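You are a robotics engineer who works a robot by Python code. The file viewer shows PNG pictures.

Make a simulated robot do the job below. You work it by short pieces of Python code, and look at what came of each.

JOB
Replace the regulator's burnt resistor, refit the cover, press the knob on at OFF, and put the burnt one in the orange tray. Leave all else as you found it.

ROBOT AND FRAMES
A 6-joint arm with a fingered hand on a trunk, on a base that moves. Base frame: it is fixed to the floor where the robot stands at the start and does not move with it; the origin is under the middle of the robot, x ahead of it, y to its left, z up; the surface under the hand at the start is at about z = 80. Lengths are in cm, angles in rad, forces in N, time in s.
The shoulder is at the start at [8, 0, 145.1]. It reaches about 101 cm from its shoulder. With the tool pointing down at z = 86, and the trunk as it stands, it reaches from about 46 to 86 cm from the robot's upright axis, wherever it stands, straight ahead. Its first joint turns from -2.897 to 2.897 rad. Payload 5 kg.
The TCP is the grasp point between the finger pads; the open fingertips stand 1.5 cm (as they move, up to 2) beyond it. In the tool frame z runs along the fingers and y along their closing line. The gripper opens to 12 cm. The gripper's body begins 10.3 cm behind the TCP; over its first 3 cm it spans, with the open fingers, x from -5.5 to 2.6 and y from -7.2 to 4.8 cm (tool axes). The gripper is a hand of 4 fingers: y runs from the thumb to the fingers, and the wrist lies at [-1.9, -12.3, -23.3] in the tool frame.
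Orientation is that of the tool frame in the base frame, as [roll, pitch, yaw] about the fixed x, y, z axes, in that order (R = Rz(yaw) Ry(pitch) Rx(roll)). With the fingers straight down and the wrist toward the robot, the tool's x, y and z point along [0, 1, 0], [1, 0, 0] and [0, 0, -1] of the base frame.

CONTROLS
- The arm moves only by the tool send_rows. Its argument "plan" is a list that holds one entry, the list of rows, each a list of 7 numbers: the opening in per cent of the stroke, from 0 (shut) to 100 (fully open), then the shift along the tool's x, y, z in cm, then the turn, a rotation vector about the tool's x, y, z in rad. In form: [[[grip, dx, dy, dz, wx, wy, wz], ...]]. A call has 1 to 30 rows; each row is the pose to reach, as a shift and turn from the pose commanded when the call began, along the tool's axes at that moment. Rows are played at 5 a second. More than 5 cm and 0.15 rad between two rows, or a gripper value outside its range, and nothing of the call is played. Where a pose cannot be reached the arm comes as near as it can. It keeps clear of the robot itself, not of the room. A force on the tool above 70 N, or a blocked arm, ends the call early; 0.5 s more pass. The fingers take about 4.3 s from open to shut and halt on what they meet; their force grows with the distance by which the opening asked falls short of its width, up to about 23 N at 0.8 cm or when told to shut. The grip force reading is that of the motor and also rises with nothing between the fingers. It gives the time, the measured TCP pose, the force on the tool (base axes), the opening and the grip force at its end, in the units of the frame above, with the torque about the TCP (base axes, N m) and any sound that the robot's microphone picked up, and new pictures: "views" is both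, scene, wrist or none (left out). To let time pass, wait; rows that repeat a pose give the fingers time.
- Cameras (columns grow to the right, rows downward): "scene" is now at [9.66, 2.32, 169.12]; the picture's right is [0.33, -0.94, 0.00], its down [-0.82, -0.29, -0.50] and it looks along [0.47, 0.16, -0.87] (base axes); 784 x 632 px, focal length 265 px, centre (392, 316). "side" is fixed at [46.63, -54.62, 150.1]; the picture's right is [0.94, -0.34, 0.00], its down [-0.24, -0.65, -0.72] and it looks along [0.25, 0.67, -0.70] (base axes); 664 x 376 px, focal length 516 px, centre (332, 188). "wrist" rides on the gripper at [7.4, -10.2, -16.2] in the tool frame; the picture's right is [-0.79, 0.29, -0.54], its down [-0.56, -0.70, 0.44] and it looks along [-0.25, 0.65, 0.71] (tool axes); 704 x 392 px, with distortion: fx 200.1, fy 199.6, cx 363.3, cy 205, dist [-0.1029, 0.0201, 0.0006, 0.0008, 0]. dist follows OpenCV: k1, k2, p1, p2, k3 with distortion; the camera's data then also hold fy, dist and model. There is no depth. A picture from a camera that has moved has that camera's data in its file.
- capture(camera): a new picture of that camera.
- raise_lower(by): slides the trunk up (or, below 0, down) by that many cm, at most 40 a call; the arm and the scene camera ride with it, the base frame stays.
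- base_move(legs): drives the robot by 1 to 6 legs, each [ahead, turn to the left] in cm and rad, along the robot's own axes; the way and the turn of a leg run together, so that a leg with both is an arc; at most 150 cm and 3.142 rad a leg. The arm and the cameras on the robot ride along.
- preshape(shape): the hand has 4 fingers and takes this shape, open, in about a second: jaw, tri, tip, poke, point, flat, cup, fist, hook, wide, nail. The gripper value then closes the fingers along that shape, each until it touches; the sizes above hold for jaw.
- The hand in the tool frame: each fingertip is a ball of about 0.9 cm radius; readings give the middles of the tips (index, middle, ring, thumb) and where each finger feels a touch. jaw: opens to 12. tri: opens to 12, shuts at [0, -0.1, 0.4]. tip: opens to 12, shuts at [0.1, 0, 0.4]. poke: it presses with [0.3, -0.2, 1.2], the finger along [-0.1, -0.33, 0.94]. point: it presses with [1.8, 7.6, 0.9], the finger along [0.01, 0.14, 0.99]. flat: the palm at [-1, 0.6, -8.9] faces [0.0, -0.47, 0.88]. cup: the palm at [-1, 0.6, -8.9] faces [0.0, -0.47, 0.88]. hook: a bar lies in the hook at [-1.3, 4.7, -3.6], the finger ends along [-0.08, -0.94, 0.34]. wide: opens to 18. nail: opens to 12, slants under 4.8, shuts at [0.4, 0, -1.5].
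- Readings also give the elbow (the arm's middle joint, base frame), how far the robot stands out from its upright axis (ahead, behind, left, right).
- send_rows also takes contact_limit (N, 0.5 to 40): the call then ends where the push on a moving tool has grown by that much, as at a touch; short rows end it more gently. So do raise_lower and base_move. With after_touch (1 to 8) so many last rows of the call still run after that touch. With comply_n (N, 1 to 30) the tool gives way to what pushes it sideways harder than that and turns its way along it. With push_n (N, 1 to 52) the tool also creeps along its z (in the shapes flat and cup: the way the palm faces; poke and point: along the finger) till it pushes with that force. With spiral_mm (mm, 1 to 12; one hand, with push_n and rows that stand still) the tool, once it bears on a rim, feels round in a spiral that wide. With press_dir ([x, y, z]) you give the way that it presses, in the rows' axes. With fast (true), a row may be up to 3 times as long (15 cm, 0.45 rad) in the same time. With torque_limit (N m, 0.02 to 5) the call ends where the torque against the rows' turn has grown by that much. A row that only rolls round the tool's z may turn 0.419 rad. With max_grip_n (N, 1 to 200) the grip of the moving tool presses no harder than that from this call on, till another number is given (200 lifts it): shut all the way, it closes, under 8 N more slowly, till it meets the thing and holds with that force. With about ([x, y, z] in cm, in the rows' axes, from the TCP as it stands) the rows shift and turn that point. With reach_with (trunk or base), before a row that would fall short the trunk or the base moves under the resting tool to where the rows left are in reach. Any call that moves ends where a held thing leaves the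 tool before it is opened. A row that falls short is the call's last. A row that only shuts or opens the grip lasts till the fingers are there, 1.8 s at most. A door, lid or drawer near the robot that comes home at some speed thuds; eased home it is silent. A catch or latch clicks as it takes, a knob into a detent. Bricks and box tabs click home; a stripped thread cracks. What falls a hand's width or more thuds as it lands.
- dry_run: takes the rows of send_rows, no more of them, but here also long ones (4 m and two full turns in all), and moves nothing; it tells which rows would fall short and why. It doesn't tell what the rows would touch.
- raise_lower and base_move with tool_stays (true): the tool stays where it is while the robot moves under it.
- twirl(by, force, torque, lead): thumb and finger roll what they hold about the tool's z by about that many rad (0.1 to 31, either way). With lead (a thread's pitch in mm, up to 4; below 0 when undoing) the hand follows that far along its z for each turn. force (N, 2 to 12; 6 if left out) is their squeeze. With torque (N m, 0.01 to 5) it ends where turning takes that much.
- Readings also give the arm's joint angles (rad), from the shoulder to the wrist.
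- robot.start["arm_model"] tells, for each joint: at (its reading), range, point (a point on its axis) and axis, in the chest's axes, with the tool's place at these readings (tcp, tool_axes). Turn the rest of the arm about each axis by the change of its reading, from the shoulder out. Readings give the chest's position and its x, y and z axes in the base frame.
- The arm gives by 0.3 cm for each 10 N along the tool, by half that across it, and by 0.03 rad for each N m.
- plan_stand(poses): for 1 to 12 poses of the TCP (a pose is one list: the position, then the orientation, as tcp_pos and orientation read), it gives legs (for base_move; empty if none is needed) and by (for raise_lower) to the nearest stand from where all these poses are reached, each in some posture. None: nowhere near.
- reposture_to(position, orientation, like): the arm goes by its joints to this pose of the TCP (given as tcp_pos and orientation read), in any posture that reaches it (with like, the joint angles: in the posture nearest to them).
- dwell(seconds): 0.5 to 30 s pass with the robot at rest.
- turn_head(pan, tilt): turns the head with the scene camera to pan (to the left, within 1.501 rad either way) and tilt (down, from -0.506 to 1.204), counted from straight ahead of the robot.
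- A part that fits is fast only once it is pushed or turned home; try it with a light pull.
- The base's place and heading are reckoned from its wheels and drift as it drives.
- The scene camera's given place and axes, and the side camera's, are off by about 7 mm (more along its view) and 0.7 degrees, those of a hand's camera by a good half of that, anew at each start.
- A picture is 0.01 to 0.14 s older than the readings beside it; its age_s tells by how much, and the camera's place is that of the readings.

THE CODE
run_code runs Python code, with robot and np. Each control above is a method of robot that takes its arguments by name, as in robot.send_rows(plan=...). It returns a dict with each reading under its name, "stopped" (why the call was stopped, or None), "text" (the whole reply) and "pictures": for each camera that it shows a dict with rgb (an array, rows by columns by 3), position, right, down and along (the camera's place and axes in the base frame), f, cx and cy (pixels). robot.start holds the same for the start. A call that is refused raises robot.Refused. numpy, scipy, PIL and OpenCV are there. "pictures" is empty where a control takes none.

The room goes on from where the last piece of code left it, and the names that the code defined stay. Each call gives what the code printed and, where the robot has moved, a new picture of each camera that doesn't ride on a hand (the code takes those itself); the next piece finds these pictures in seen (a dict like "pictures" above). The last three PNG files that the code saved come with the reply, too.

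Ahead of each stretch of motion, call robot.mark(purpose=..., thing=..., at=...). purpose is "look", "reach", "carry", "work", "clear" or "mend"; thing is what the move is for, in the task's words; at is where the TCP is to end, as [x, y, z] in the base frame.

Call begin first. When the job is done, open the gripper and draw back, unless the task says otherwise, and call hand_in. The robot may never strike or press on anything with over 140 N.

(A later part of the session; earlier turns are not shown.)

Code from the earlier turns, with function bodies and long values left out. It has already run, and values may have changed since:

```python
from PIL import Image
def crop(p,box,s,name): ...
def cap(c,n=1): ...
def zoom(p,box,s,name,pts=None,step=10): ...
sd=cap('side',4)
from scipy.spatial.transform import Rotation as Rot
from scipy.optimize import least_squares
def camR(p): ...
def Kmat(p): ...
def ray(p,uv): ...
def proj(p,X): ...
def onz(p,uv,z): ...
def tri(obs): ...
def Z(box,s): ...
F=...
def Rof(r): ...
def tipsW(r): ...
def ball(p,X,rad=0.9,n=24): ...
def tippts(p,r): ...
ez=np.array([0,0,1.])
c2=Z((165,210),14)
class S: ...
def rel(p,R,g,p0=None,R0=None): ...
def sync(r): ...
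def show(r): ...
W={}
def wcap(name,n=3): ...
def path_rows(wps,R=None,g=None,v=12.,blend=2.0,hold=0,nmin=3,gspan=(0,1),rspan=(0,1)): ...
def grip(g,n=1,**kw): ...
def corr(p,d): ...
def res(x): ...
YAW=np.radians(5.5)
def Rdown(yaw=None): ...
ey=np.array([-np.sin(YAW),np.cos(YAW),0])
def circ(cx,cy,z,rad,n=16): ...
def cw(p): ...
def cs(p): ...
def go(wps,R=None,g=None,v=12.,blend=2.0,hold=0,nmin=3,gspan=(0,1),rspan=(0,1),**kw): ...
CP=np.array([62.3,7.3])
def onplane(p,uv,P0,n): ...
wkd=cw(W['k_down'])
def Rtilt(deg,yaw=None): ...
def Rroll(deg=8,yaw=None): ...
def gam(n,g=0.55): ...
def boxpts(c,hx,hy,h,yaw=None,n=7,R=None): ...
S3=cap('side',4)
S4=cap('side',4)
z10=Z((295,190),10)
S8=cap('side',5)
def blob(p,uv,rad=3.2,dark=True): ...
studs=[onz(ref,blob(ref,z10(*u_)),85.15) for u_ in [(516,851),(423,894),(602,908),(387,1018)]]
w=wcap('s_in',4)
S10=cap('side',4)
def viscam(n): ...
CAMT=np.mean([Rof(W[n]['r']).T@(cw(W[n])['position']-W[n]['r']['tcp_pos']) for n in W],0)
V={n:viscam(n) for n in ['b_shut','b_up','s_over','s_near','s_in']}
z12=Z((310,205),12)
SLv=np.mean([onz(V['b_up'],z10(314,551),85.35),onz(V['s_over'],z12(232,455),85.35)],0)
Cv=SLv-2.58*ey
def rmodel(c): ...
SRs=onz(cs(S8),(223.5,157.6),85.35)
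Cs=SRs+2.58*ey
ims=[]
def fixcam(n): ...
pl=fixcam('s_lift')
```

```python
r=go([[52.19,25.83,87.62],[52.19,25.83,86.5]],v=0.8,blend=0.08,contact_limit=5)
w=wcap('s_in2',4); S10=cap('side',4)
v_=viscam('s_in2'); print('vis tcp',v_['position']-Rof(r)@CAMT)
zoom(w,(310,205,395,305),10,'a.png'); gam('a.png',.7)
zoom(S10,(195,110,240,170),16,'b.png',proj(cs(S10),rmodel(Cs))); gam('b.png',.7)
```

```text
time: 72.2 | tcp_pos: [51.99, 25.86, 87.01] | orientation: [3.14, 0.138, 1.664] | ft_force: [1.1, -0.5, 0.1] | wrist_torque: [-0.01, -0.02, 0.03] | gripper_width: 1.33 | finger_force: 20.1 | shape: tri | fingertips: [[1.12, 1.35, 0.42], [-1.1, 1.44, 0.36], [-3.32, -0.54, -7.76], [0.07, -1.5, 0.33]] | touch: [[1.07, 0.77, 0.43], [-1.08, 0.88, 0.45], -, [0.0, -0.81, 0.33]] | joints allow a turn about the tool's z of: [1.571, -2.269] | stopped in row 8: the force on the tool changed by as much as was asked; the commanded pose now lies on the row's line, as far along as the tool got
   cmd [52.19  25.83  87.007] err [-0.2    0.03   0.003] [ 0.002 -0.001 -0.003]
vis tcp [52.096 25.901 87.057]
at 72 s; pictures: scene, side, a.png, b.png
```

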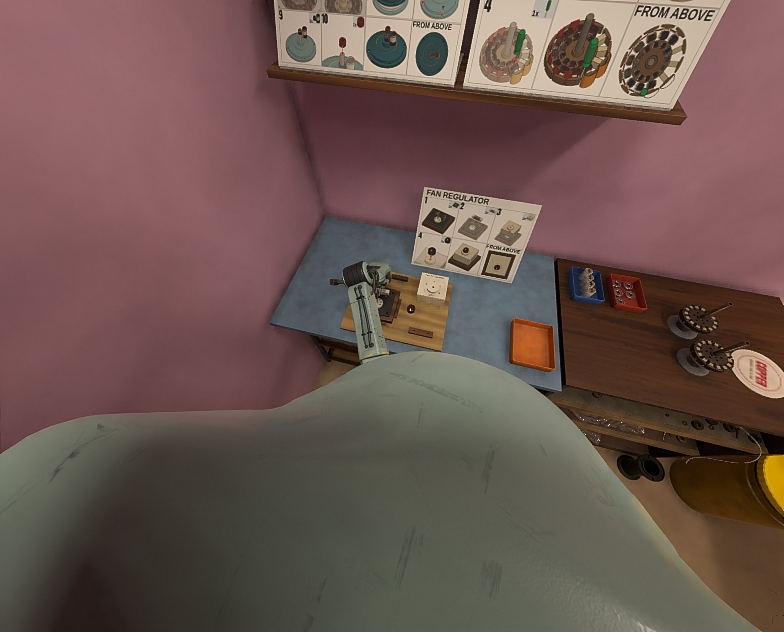

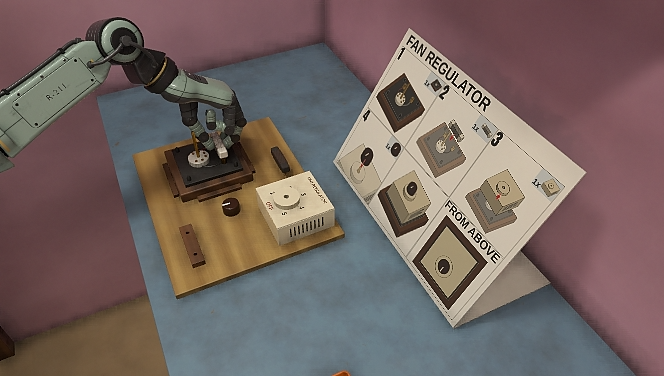

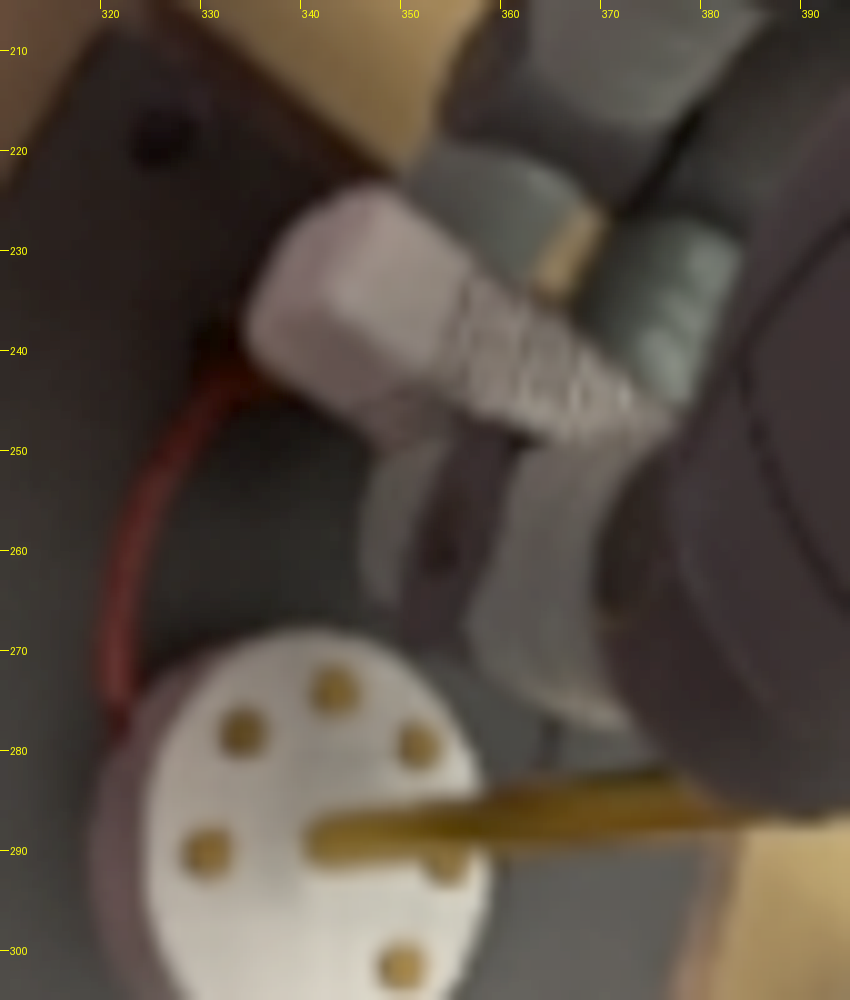

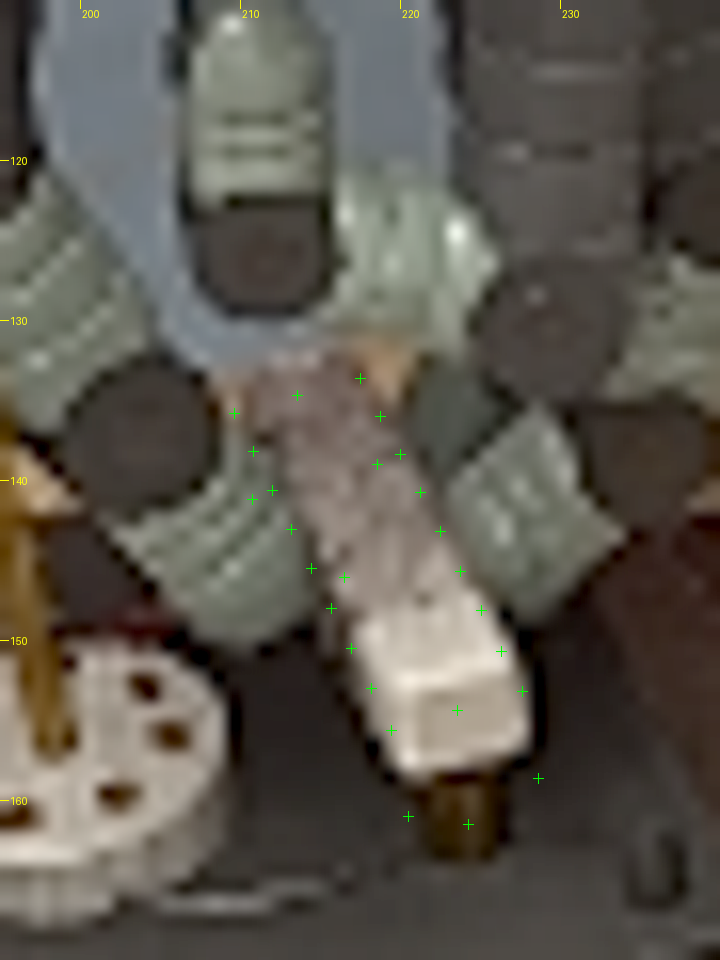

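```python
r=go([[52.21,25.83,85.85]],v=0.7,contact_limit=18)
w=wcap('s_in3',4); S10=cap('side',4)
v_=viscam('s_in3'); print('vis tcp',v_['position']-Rof(r)@CAMT)
zoom(w,(310,205,395,305),10,'a.png',proj(v_,rmodel(Cv))); gam('a.png',.7)
zoom(S10,(195,110,240,170),16,'b.png',proj(cs(S10),rmodel(Cs))); gam('b.png',.7)
```

```text
time: 74.2 | tcp_pos: [52.19, 26.04, 86.43] | orientation: [3.134, 0.136, 1.663] | ft_force: [-2.5, -2.1, 13.2] | wrist_torque: [-0.02, 0.02, 0.01] | gripper_width: 1.36 | finger_force: 19.9 | shape: tri | fingertips: [[1.12, 1.35, 0.42], [-1.1, 1.44, 0.36], [-3.32, -0.54, -7.76], [-0.11, -1.51, 0.25]] | touch: [[1.13, 0.68, 0.38], [-1.09, 0.69, 0.41], -, [-0.1, -0.87, 0.3]] | joints allow a turn about the tool's z of: [1.571, -2.094] | heard: snap
   cmd [52.21 25.83 85.85] err [-0.02  0.21  0.58] [ 0.004 -0.007 -0.003]
vis tcp [52.177 25.9   86.448]
at 74 s; pictures: scene, side, a.png, b.png
```

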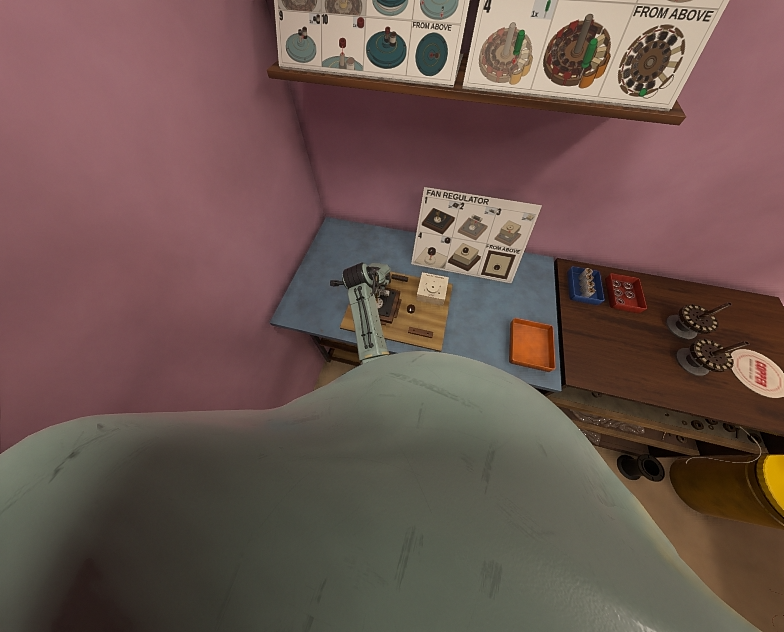

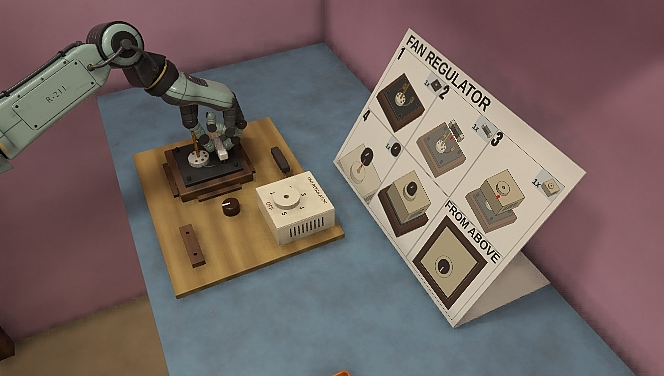

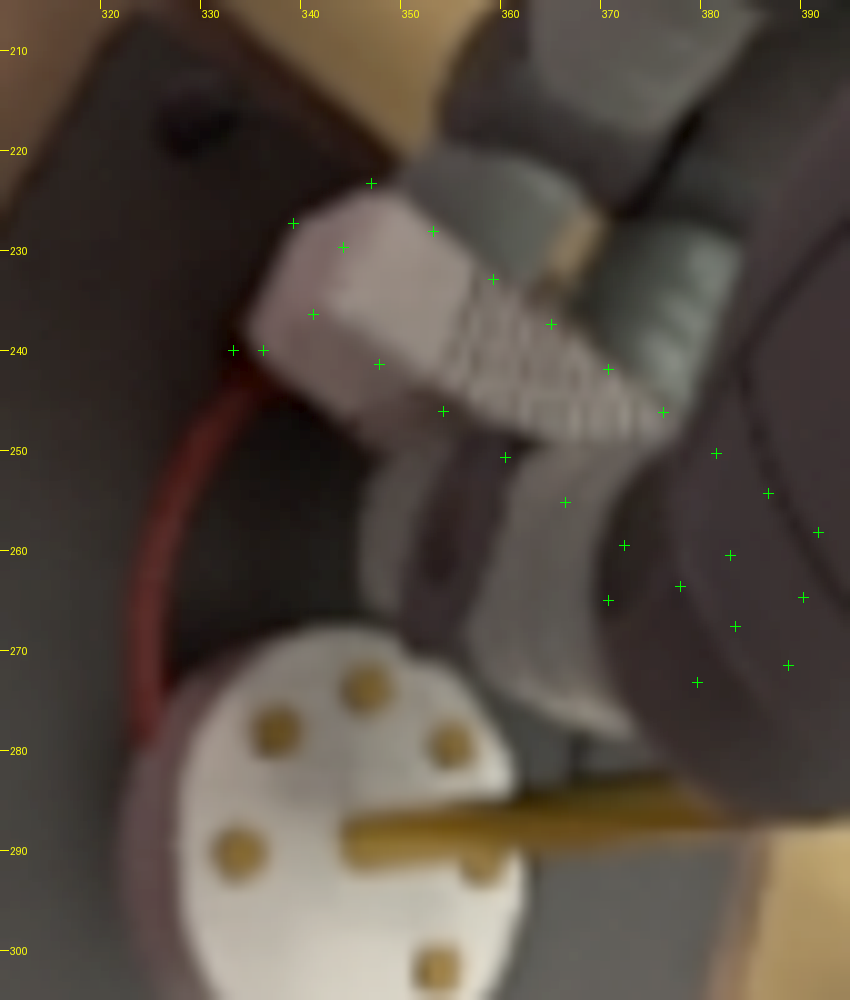

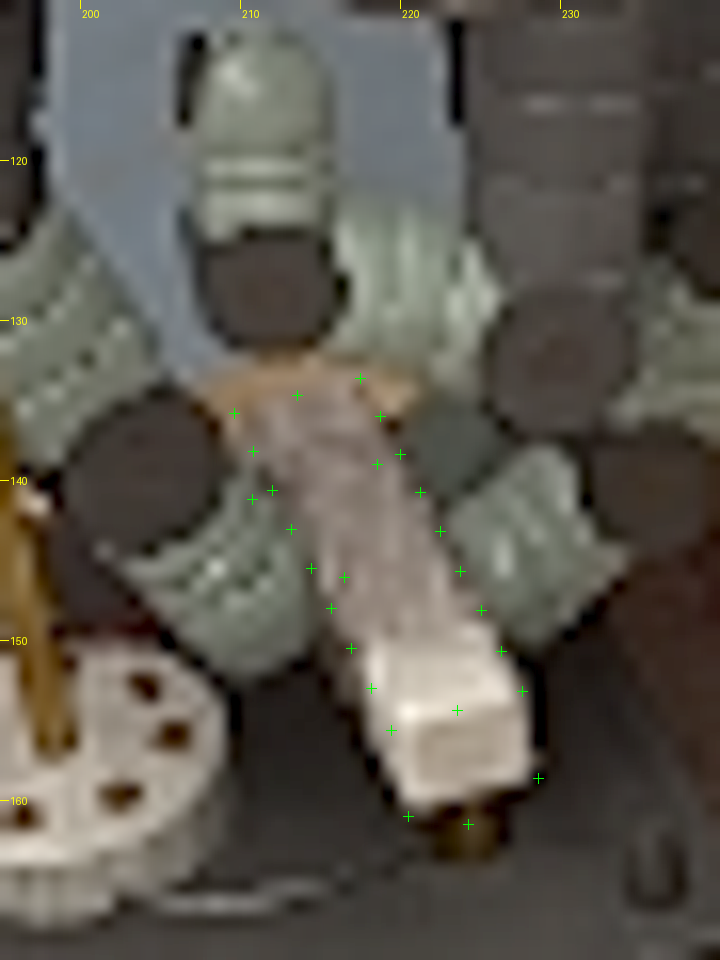

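```python
r=go([[52.17,25.85,86.62]],v=1.0,hold=2)
```

```text
time: 75.5 | tcp_pos: [52.07, 26.03, 86.56] | orientation: [3.142, 0.139, 1.664] | ft_force: [2.9, 0.0, -0.6] | mean force: [2.63, -1.01, -1.49] | wrist_torque: [0.01, -0.05, 0.02] | gripper_width: 1.31 | finger_force: 20.0 | shape: tri | fingertips: [[1.12, 1.35, 0.42], [-1.1, 1.44, 0.36], [-3.32, -0.54, -7.76], [-0.02, -1.48, 0.28]] | touch: [[1.06, 0.83, 0.36], [-1.09, 0.79, 0.4], -, [0.0, -0.81, 0.24]] | joints allow a turn about the tool's z of: [1.571, -2.269]
   cmd [52.17 25.85 86.62] err [-0.1   0.18 -0.06] [ 0.001  0.    -0.003]
at 76 s; pictures: scene, side
```

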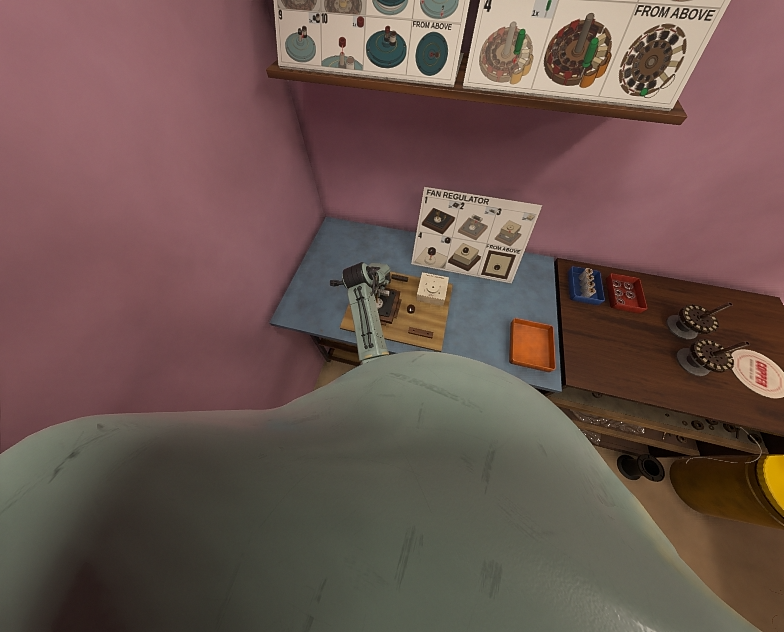

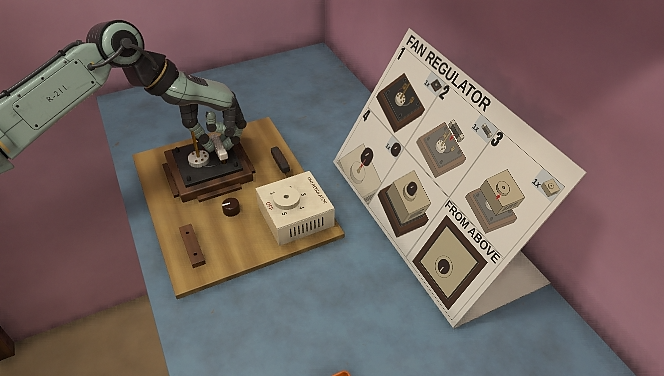

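```python
S11=cap('side',4); zoom(S11,(245,160,345,255),11,'b.png')
robot.mark(purpose='clear',thing='new resistor',at=[52.3,26,94])
r=grip(2.3)
robot.mark(purpose='reach',thing='cover',at=[*CP,84.4])
r=go([[52.32,25.95,88],[52.32,25.95,95],[*CP,94],[*CP,88.6]],Rdown(),g=12,v=6.5,blend=2.2,gspan=(0.33,0.6),rspan=(0.25,0.8))
w=wcap('c_hover2',4); S12=cap('side',4)
zoom(w,(260,170,440,370),6,'a.png',proj(fixcam('c_hover2'),boxpts([62.22,7.25,85.9],5.28,5.28,4.75)))
zoom(S12,(160,120,260,205),10,'c.png')
```

```text
time: 76.8 | tcp_pos: [52.15, 26.06, 86.64] | orientation: [-3.141, 0.136, 1.665] | ft_force: [1.2, 0.0, -0.3] | mean force: [1.38, -0.59, -0.21] | wrist_torque: [0.02, -0.04, -0.01] | gripper_width: 2.43 | finger_force: 0.2 | shape: tri | fingertips: [[1.08, 2.03, 0.42], [-1.08, 2.01, 0.39], [-3.28, -0.71, -7.38], [-0.12, -1.98, 0.34]] | touch: [-, -, -, [-0.01, -2.32, 1.45]] | joints allow a turn about the tool's z of: [1.571, -2.269]
   tips [[54.08, 27.26, 86.08], [54.26, 25.13, 86.4], [51.66, 23.75, 94.4], [50.19, 25.71, 86.32]]
time: 82.3 | tcp_pos: [62.24, 7.51, 88.8] | orientation: [-3.137, -0.003, 1.667] | ft_force: [0.4, -0.7, 0.3] | wrist_torque: [-0.01, 0.01, 0.0] | gripper_width: 11.88 | finger_force: 0.0 | shape: tri | fingertips: [[1.08, 6.69, 0.48], [-1.13, 6.86, 0.52], [-3.34, -0.82, -6.61], [0.03, -7.04, 0.27]] | joints allow a turn about the tool's z of: [1.92, -1.571]
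   cmd [62.3  7.3 88.6] err [-0.06  0.21  0.2 ] [0.003 0.005 0.   ]
at 82 s; pictures: scene, side, b.png, a.png, c.png
```

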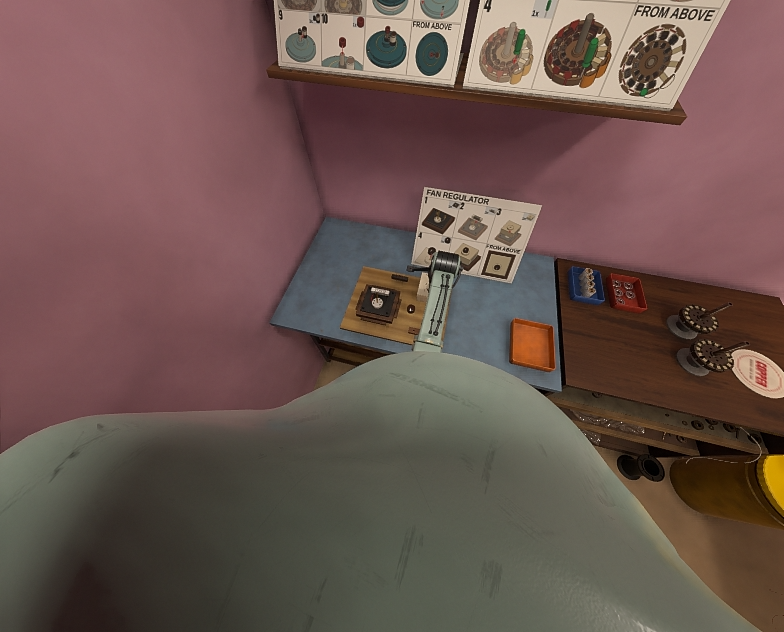

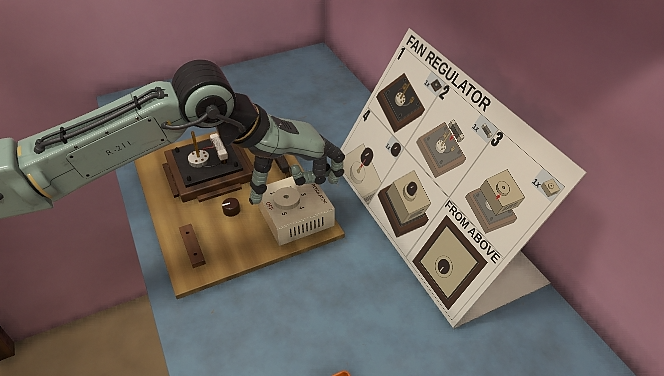

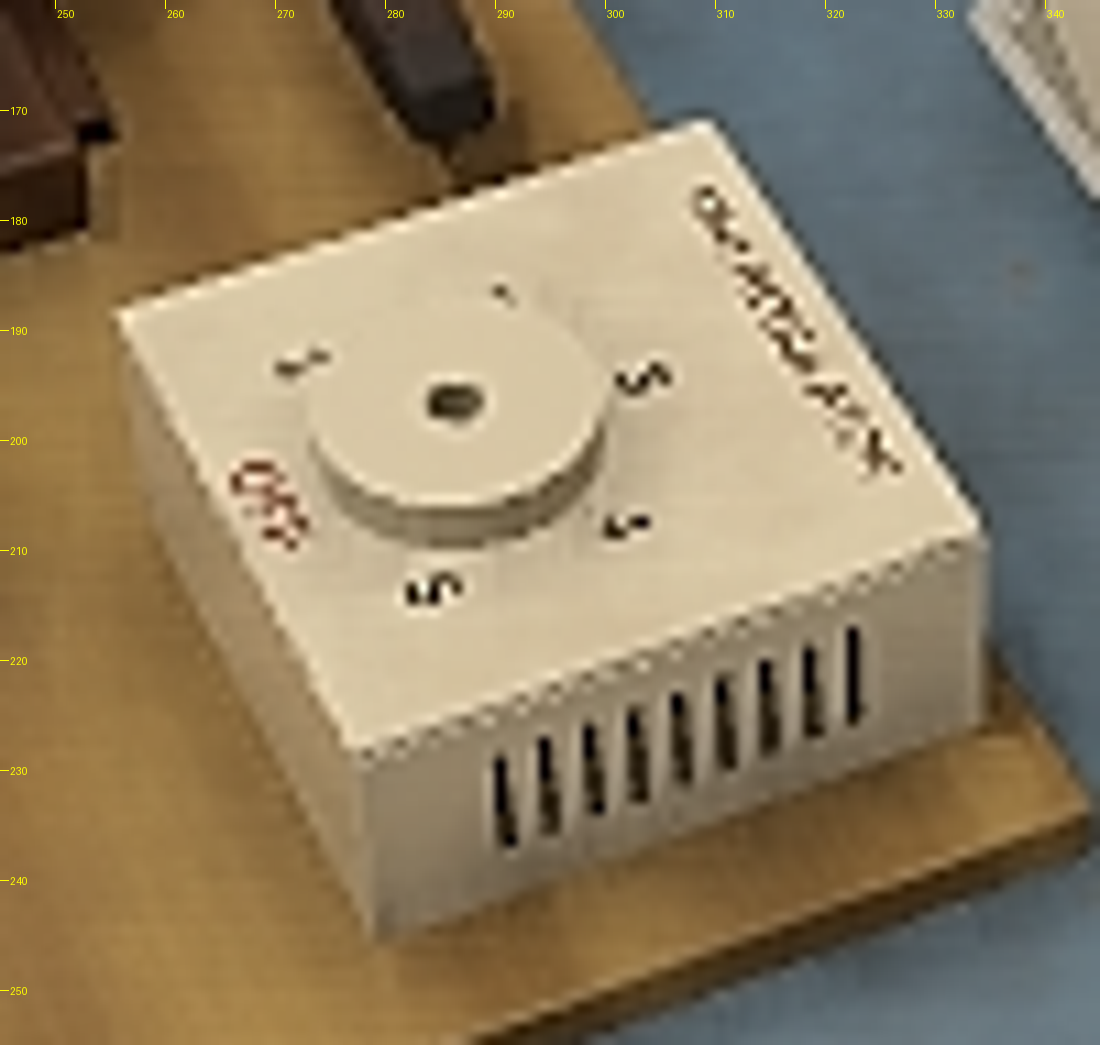

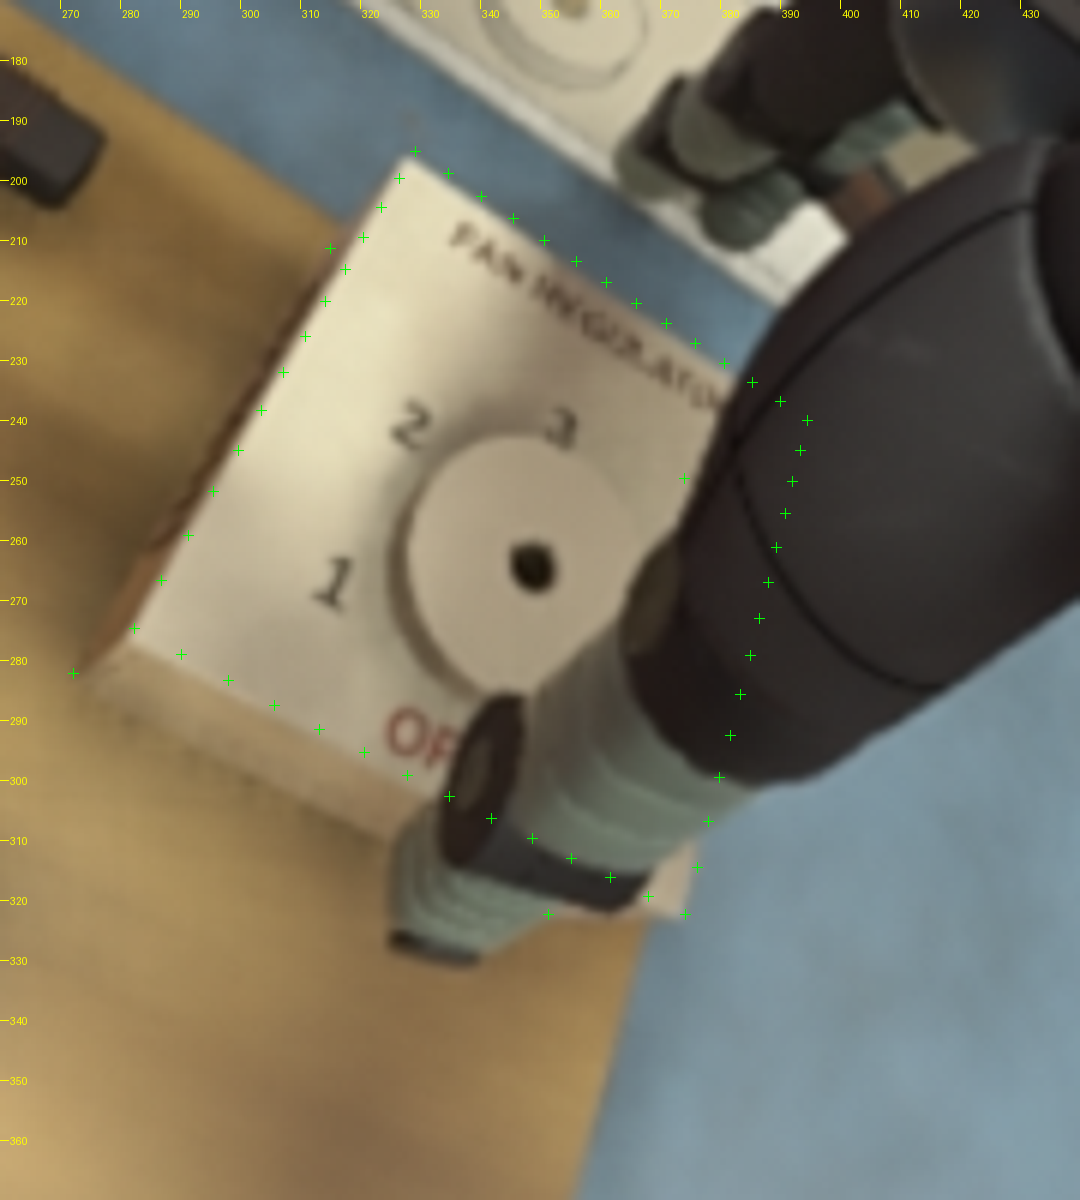

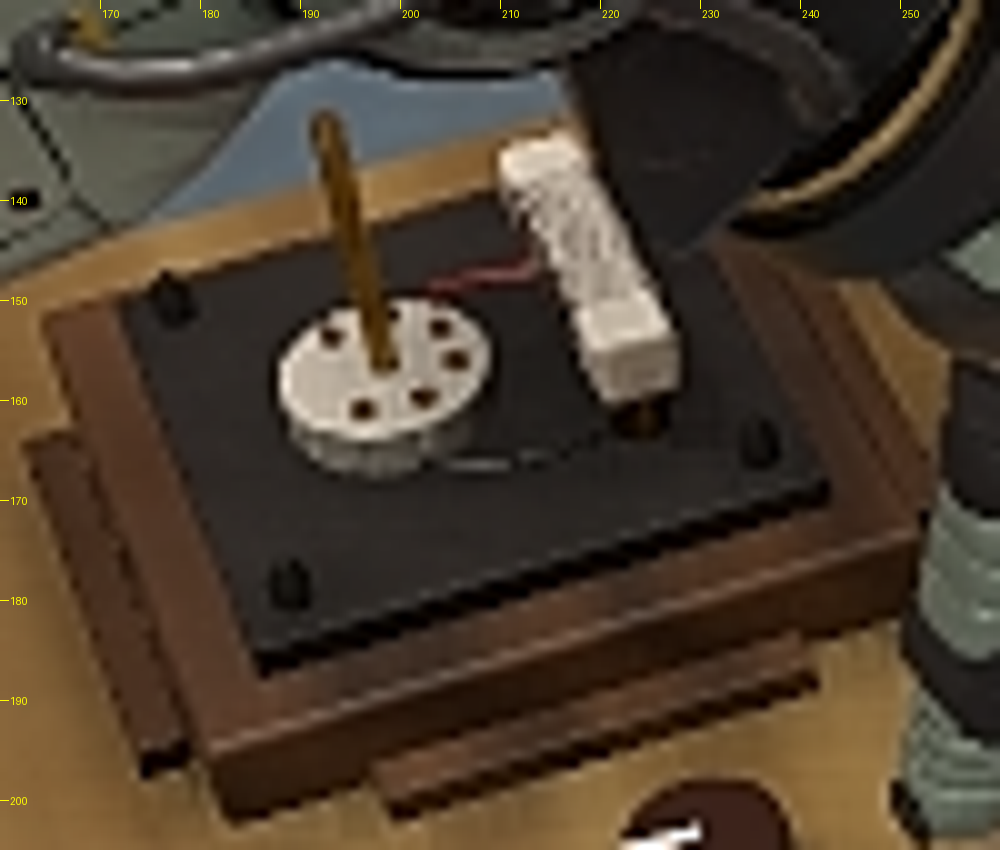

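```python
z6=Z((260,170),6); z11=Z((245,160),11); ph=fixcam('c_hover2')
cw_=np.array([onz(ph,z6(*u_),85.9) for u_ in [(126,640),(405,153),(685,920)]]); print(cw_,(cw_[1]+cw_[2])/2,np.degrees(np.arctan2(*(cw_[1]-cw_[0])[[1,0]])))
cs_=np.array([onz(cs(S11),z11(*u_),85.9) for u_ in [(113,312),(704,113),(992,535),(358,765)]]); print(cs_.mean(0),np.degrees(np.arctan2(*(cs_[1]-cs_[0]+cs_[2]-cs_[3])[[1,0]])))
c0=np.array([onz(cs(sd),F[n][1],88.7) for n in ('NL','FL','FR','NR')]); print(c0.mean(0),np.degrees(np.arctan2(*(c0[1]-c0[0]+c0[2]-c0[3])[[1,0]])))
r=go([[62.25,7.2,84.2]],v=3,contact_limit=4)
w=wcap('c_open2')
if not r['stopped']:
    r=grip(0,n=2,max_grip_n=18)
w2=wcap('c_shut2')
zoom(w2,(260,170,440,370),6,'a.png')
```

```text
[[56.263 12.002 85.9  ]
 [66.761 13.155 85.9  ]
 [57.39   1.458 85.9  ]] [62.075  7.306 85.9  ] 6.263616120784099
[61.927  7.017 85.9  ] 6.585928485095862
[49.538 24.882 88.7  ] 5.922166528304772
time: 84.9 | tcp_pos: [62.07, 7.41, 84.33] | orientation: [-3.137, -0.003, 1.667] | ft_force: [0.6, -0.1, 0.5] | wrist_torque: [-0.01, 0.03, 0.0] | gripper_width: 11.46 | finger_force: 0.1 | shape: tri | fingertips: [[1.22, 6.78, 0.43], [-1.13, 6.86, 0.52], [-3.34, -0.82, -6.61], [0.03, -7.04, 0.27]] | touch: [[1.21, 5.09, -1.5], -, -, [0.14, -5.52, -1.5]] | joints allow a turn about the tool's z of: [1.745, -1.396]
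   cmd [62.25  7.2  84.2 ] err [-0.18  0.21  0.13] [0.003 0.005 0.   ]
time: 86.8 | tcp_pos: [62.05, 7.4, 84.29] | orientation: [-3.141, -0.004, 1.666] | ft_force: [-1.6, -0.4, 1.7] | mean force: [-0.7, -0.1, 1.29] | wrist_torque: [0.03, -0.1, 0.01] | gripper_width: 10.57 | finger_force: 17.9 | shape: tri | fingertips: [[0.98, 6.38, 0.54], [-1.09, 5.65, 0.47], [-3.35, -0.68, -7.36], [-0.03, -6.38, 0.29]] | touch: [[1.18, 4.97, -1.51], [-1.17, 5.13, 0.44], -, [0.08, -5.49, -1.33]] | joints allow a turn about the tool's z of: [1.745, -1.396]
   tips [[68.31, 8.98, 83.75], [67.78, 6.85, 83.81], [61.7, 3.97, 91.64], [55.7, 6.76, 84.0]]
at 87 s; pictures: scene, side, a.png
```

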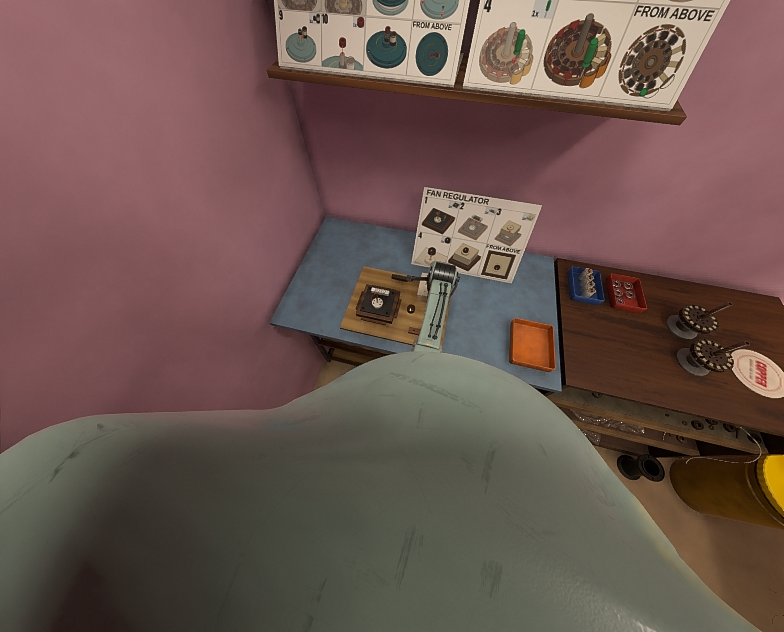

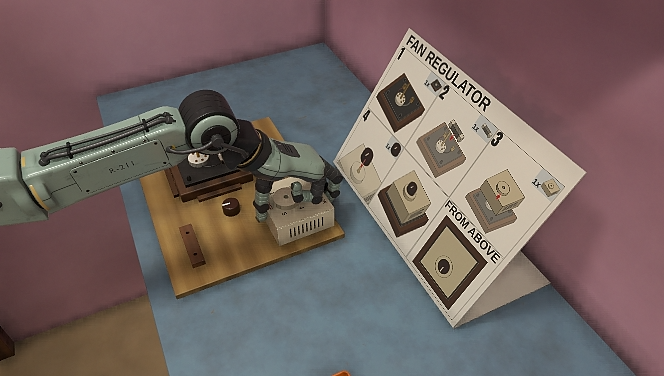

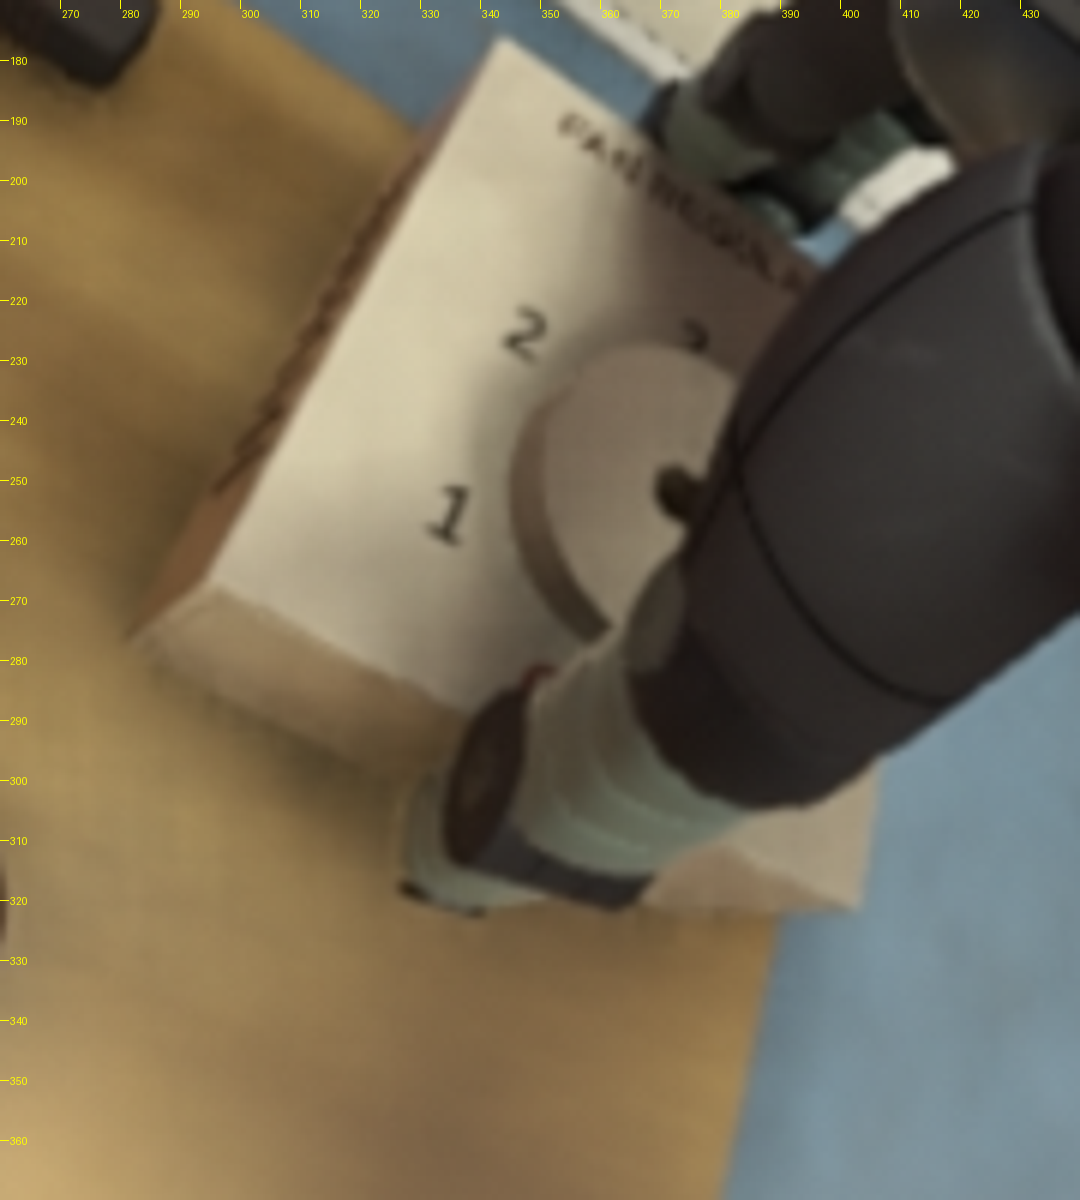

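```python
robot.mark(purpose='carry',thing='cover',at=[49.75,24.9,87.1])
r=go([[62.25,7.2,97],[49.8,24.85,97],[49.8,24.85,90.7]],Rdown(YAW-0.008),v=10,blend=2.2,rspan=(0.2,0.7))
w=wcap('c_over',5); S13=cap('side',5)
zoom(w,(250,170,440,370),6,'a.png')
zoom(S13,(140,80,280,220),8,'b.png')
```

```text
time: 91.2 | tcp_pos: [49.71, 24.8, 90.84] | orientation: [3.141, -0.001, 1.656] | ft_force: [0.0, 0.3, -1.2] | wrist_torque: [0.01, 0.01, 0.03] | gripper_width: 10.56 | finger_force: 17.9 | shape: tri | fingertips: [[0.98, 6.38, 0.54], [-1.23, 5.71, 0.47], [-3.33, -0.51, -7.85], [0.14, -6.3, 0.37]] | touch: [[1.12, 5.06, -1.41], [-1.23, 5.11, 0.51], -, [0.08, -5.51, -1.15]] | joints allow a turn about the tool's z of: [1.571, -2.967]
   cmd [49.8  24.85 90.7 ] err [-0.09 -0.05  0.14] [ 0.001 -0.001 -0.003]
at 91 s; pictures: scene, side, a.png, b.png
```

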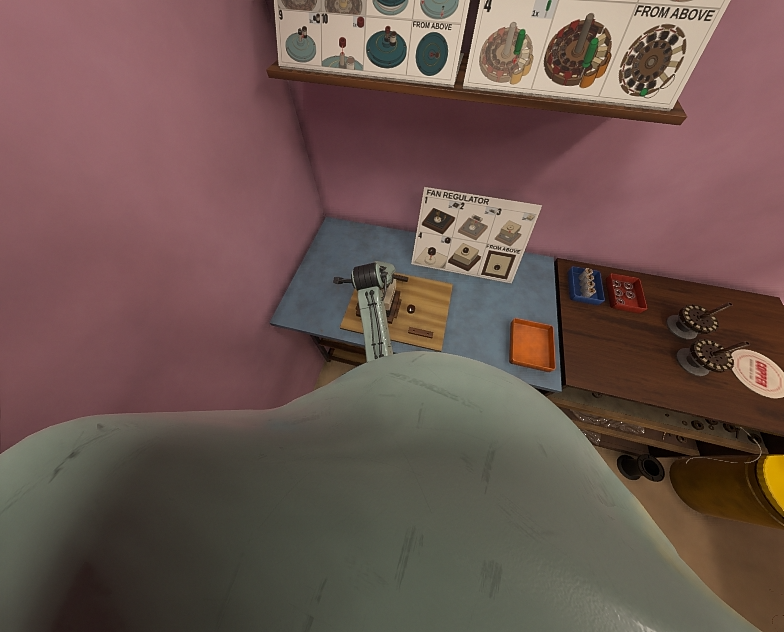

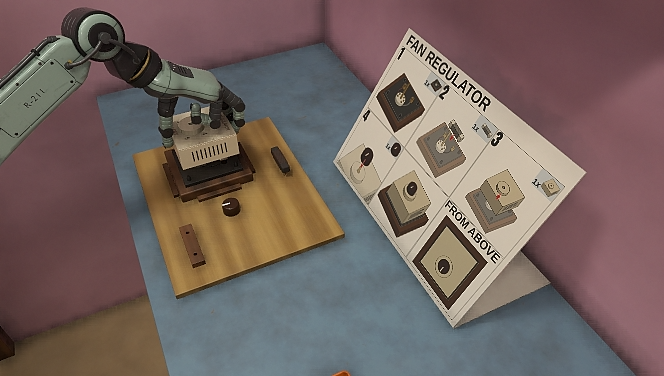

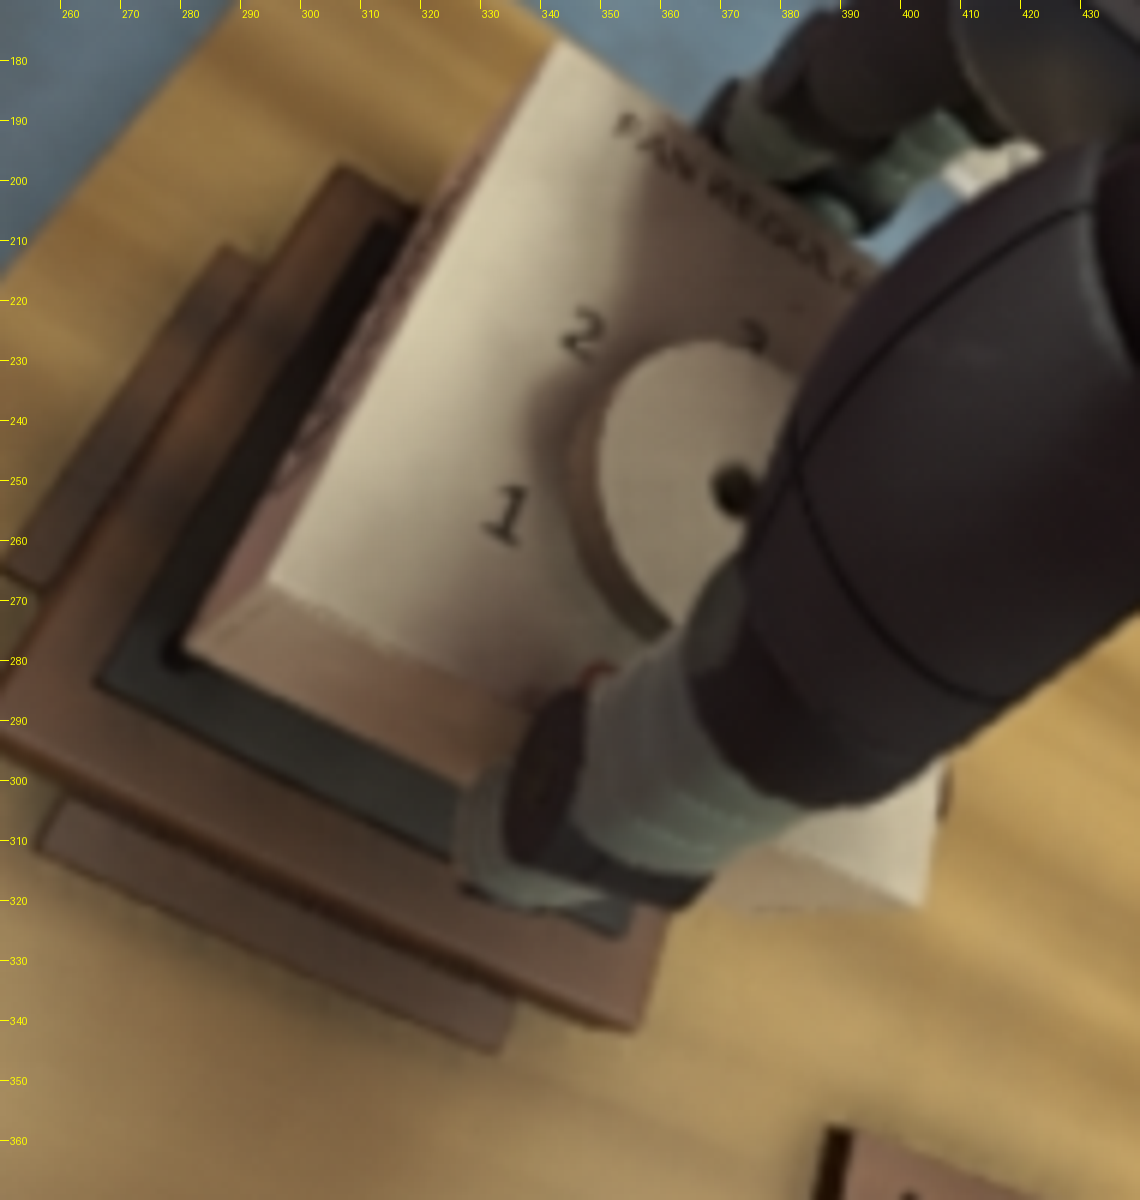

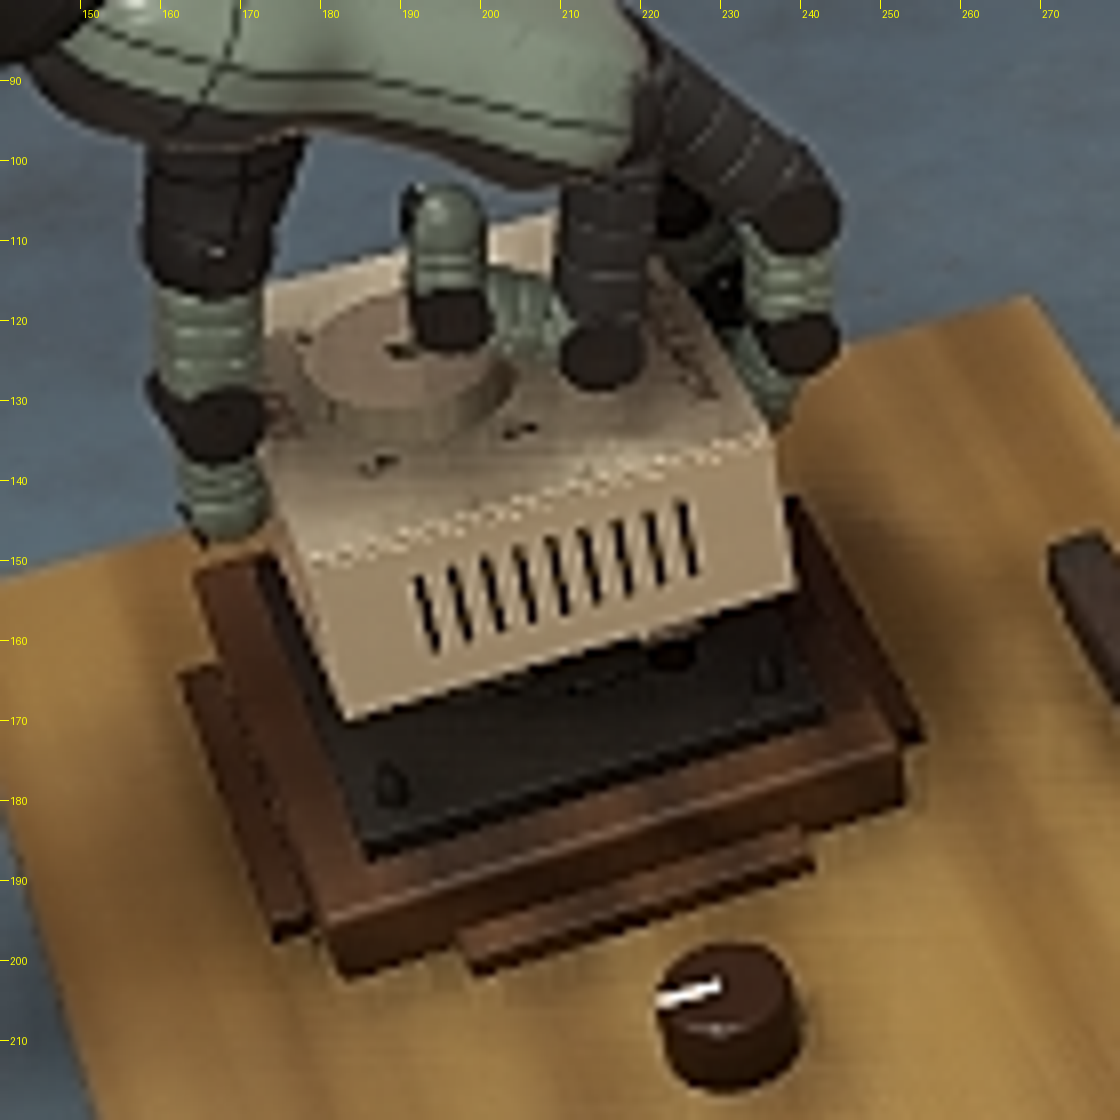

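```python
zn=Z((250,170),6); p0=fixcam('c_shut'); p1=fixcam('c_over')
bs=[((352,77),(342,161),83.2),((228,161),(226,242),82.0),((690,1033),(637,1032),83.1),((537,1060),(497,1054),82.0),((88,637),(91,684),83.3)]
db=np.array([onz(p1,zn(*v),z)-onz(p0,z6(*u),z) for u,v,z in bs]); print(db)
cvf=[((513,21),(558,37),88.7),((213,549),(265,581),88.7),((858,899),(921,908),88.7),((124,622),(180,646),84.0),((453,495),(505,515),88.7),((532,317),(583,335),88.7)]
z8=Z((140,80),8); sf=[((368,829),(346,722),84.0),((810,694),(797,587),84.0),((403,584),(378,466),88.7),((542,543),(519,431),88.7)]
p1['position']=p1['position']-db.mean(0)
X0=np.array([onz(p0,z6(*u),z) for u,v,z in cvf]); X1=np.array([onz(cs(sd),z8(*u),z) for u,v,z in sf]); H=np.array([48.05,24.77,88.7])
def rr(x):
    Tm=lambda X:(X-H)@Rot.from_rotvec(x[3:]).as_matrix().T+H+x[:3]
    return np.r_[(proj(p1,Tm(X0))-[zn(*v) for u,v,z in cvf]).ravel(),(proj(cs(sd),Tm(X1))-[z8(*v) for u,v,z in sf]).ravel()]
s_=least_squares(rr,[0,0,3.7,0,0,0]); print(s_.x,np.abs(s_.fun).max())
```

```text
[[ 0.012  0.045  0.   ]
 [-0.046  0.076  0.   ]
 [-0.114  0.009  0.   ]
 [-0.105  0.056  0.   ]
 [-0.104  0.054  0.   ]]
[ 0.036 -0.223  3.509 -0.006 -0.     0.012] 0.49635595657628073
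at 91 s; pictures: none, as the robot has not moved
```

```python
r=go([[49.77,25.05,90.2],[49.77,25.05,86.85]],Rdown(YAW-0.018),v=1.5,blend=0.15,rspan=(0,0.2),contact_limit=4)
w=wcap('c_in',4); S14=cap('side',4)
zoom(w,(260,170,440,370),6,'a.png')
zoom(S14,(140,80,280,220),8,'b.png',[z8(*u) for u,v,z in sf])
```

```text
time: 94.2 | tcp_pos: [49.76, 25.09, 87.31] | orientation: [3.138, -0.003, 1.649] | ft_force: [0.3, -0.3, -0.1] | wrist_torque: [0.0, -0.05, -0.03] | gripper_width: 10.5 | finger_force: 18.0 | shape: tri | fingertips: [[1.09, 6.57, 0.57], [-1.23, 5.71, 0.47], [-3.33, -0.51, -7.85], [-0.09, -6.36, 0.38]] | touch: [[1.22, 5.01, -1.36], [-1.17, 5.14, 0.51], -, [-0.01, -5.52, -1.1]] | joints allow a turn about the tool's z of: [2.094, -2.618] | stopped in row 13: the force on the tool changed by as much as was asked; the commanded pose now lies on the row's line, as far along as the tool got
   cmd [49.77  25.05  87.311] err [-0.01   0.04  -0.001] [ 0.003 -0.003  0.   ]
at 94 s; pictures: scene, side, a.png, b.png
```

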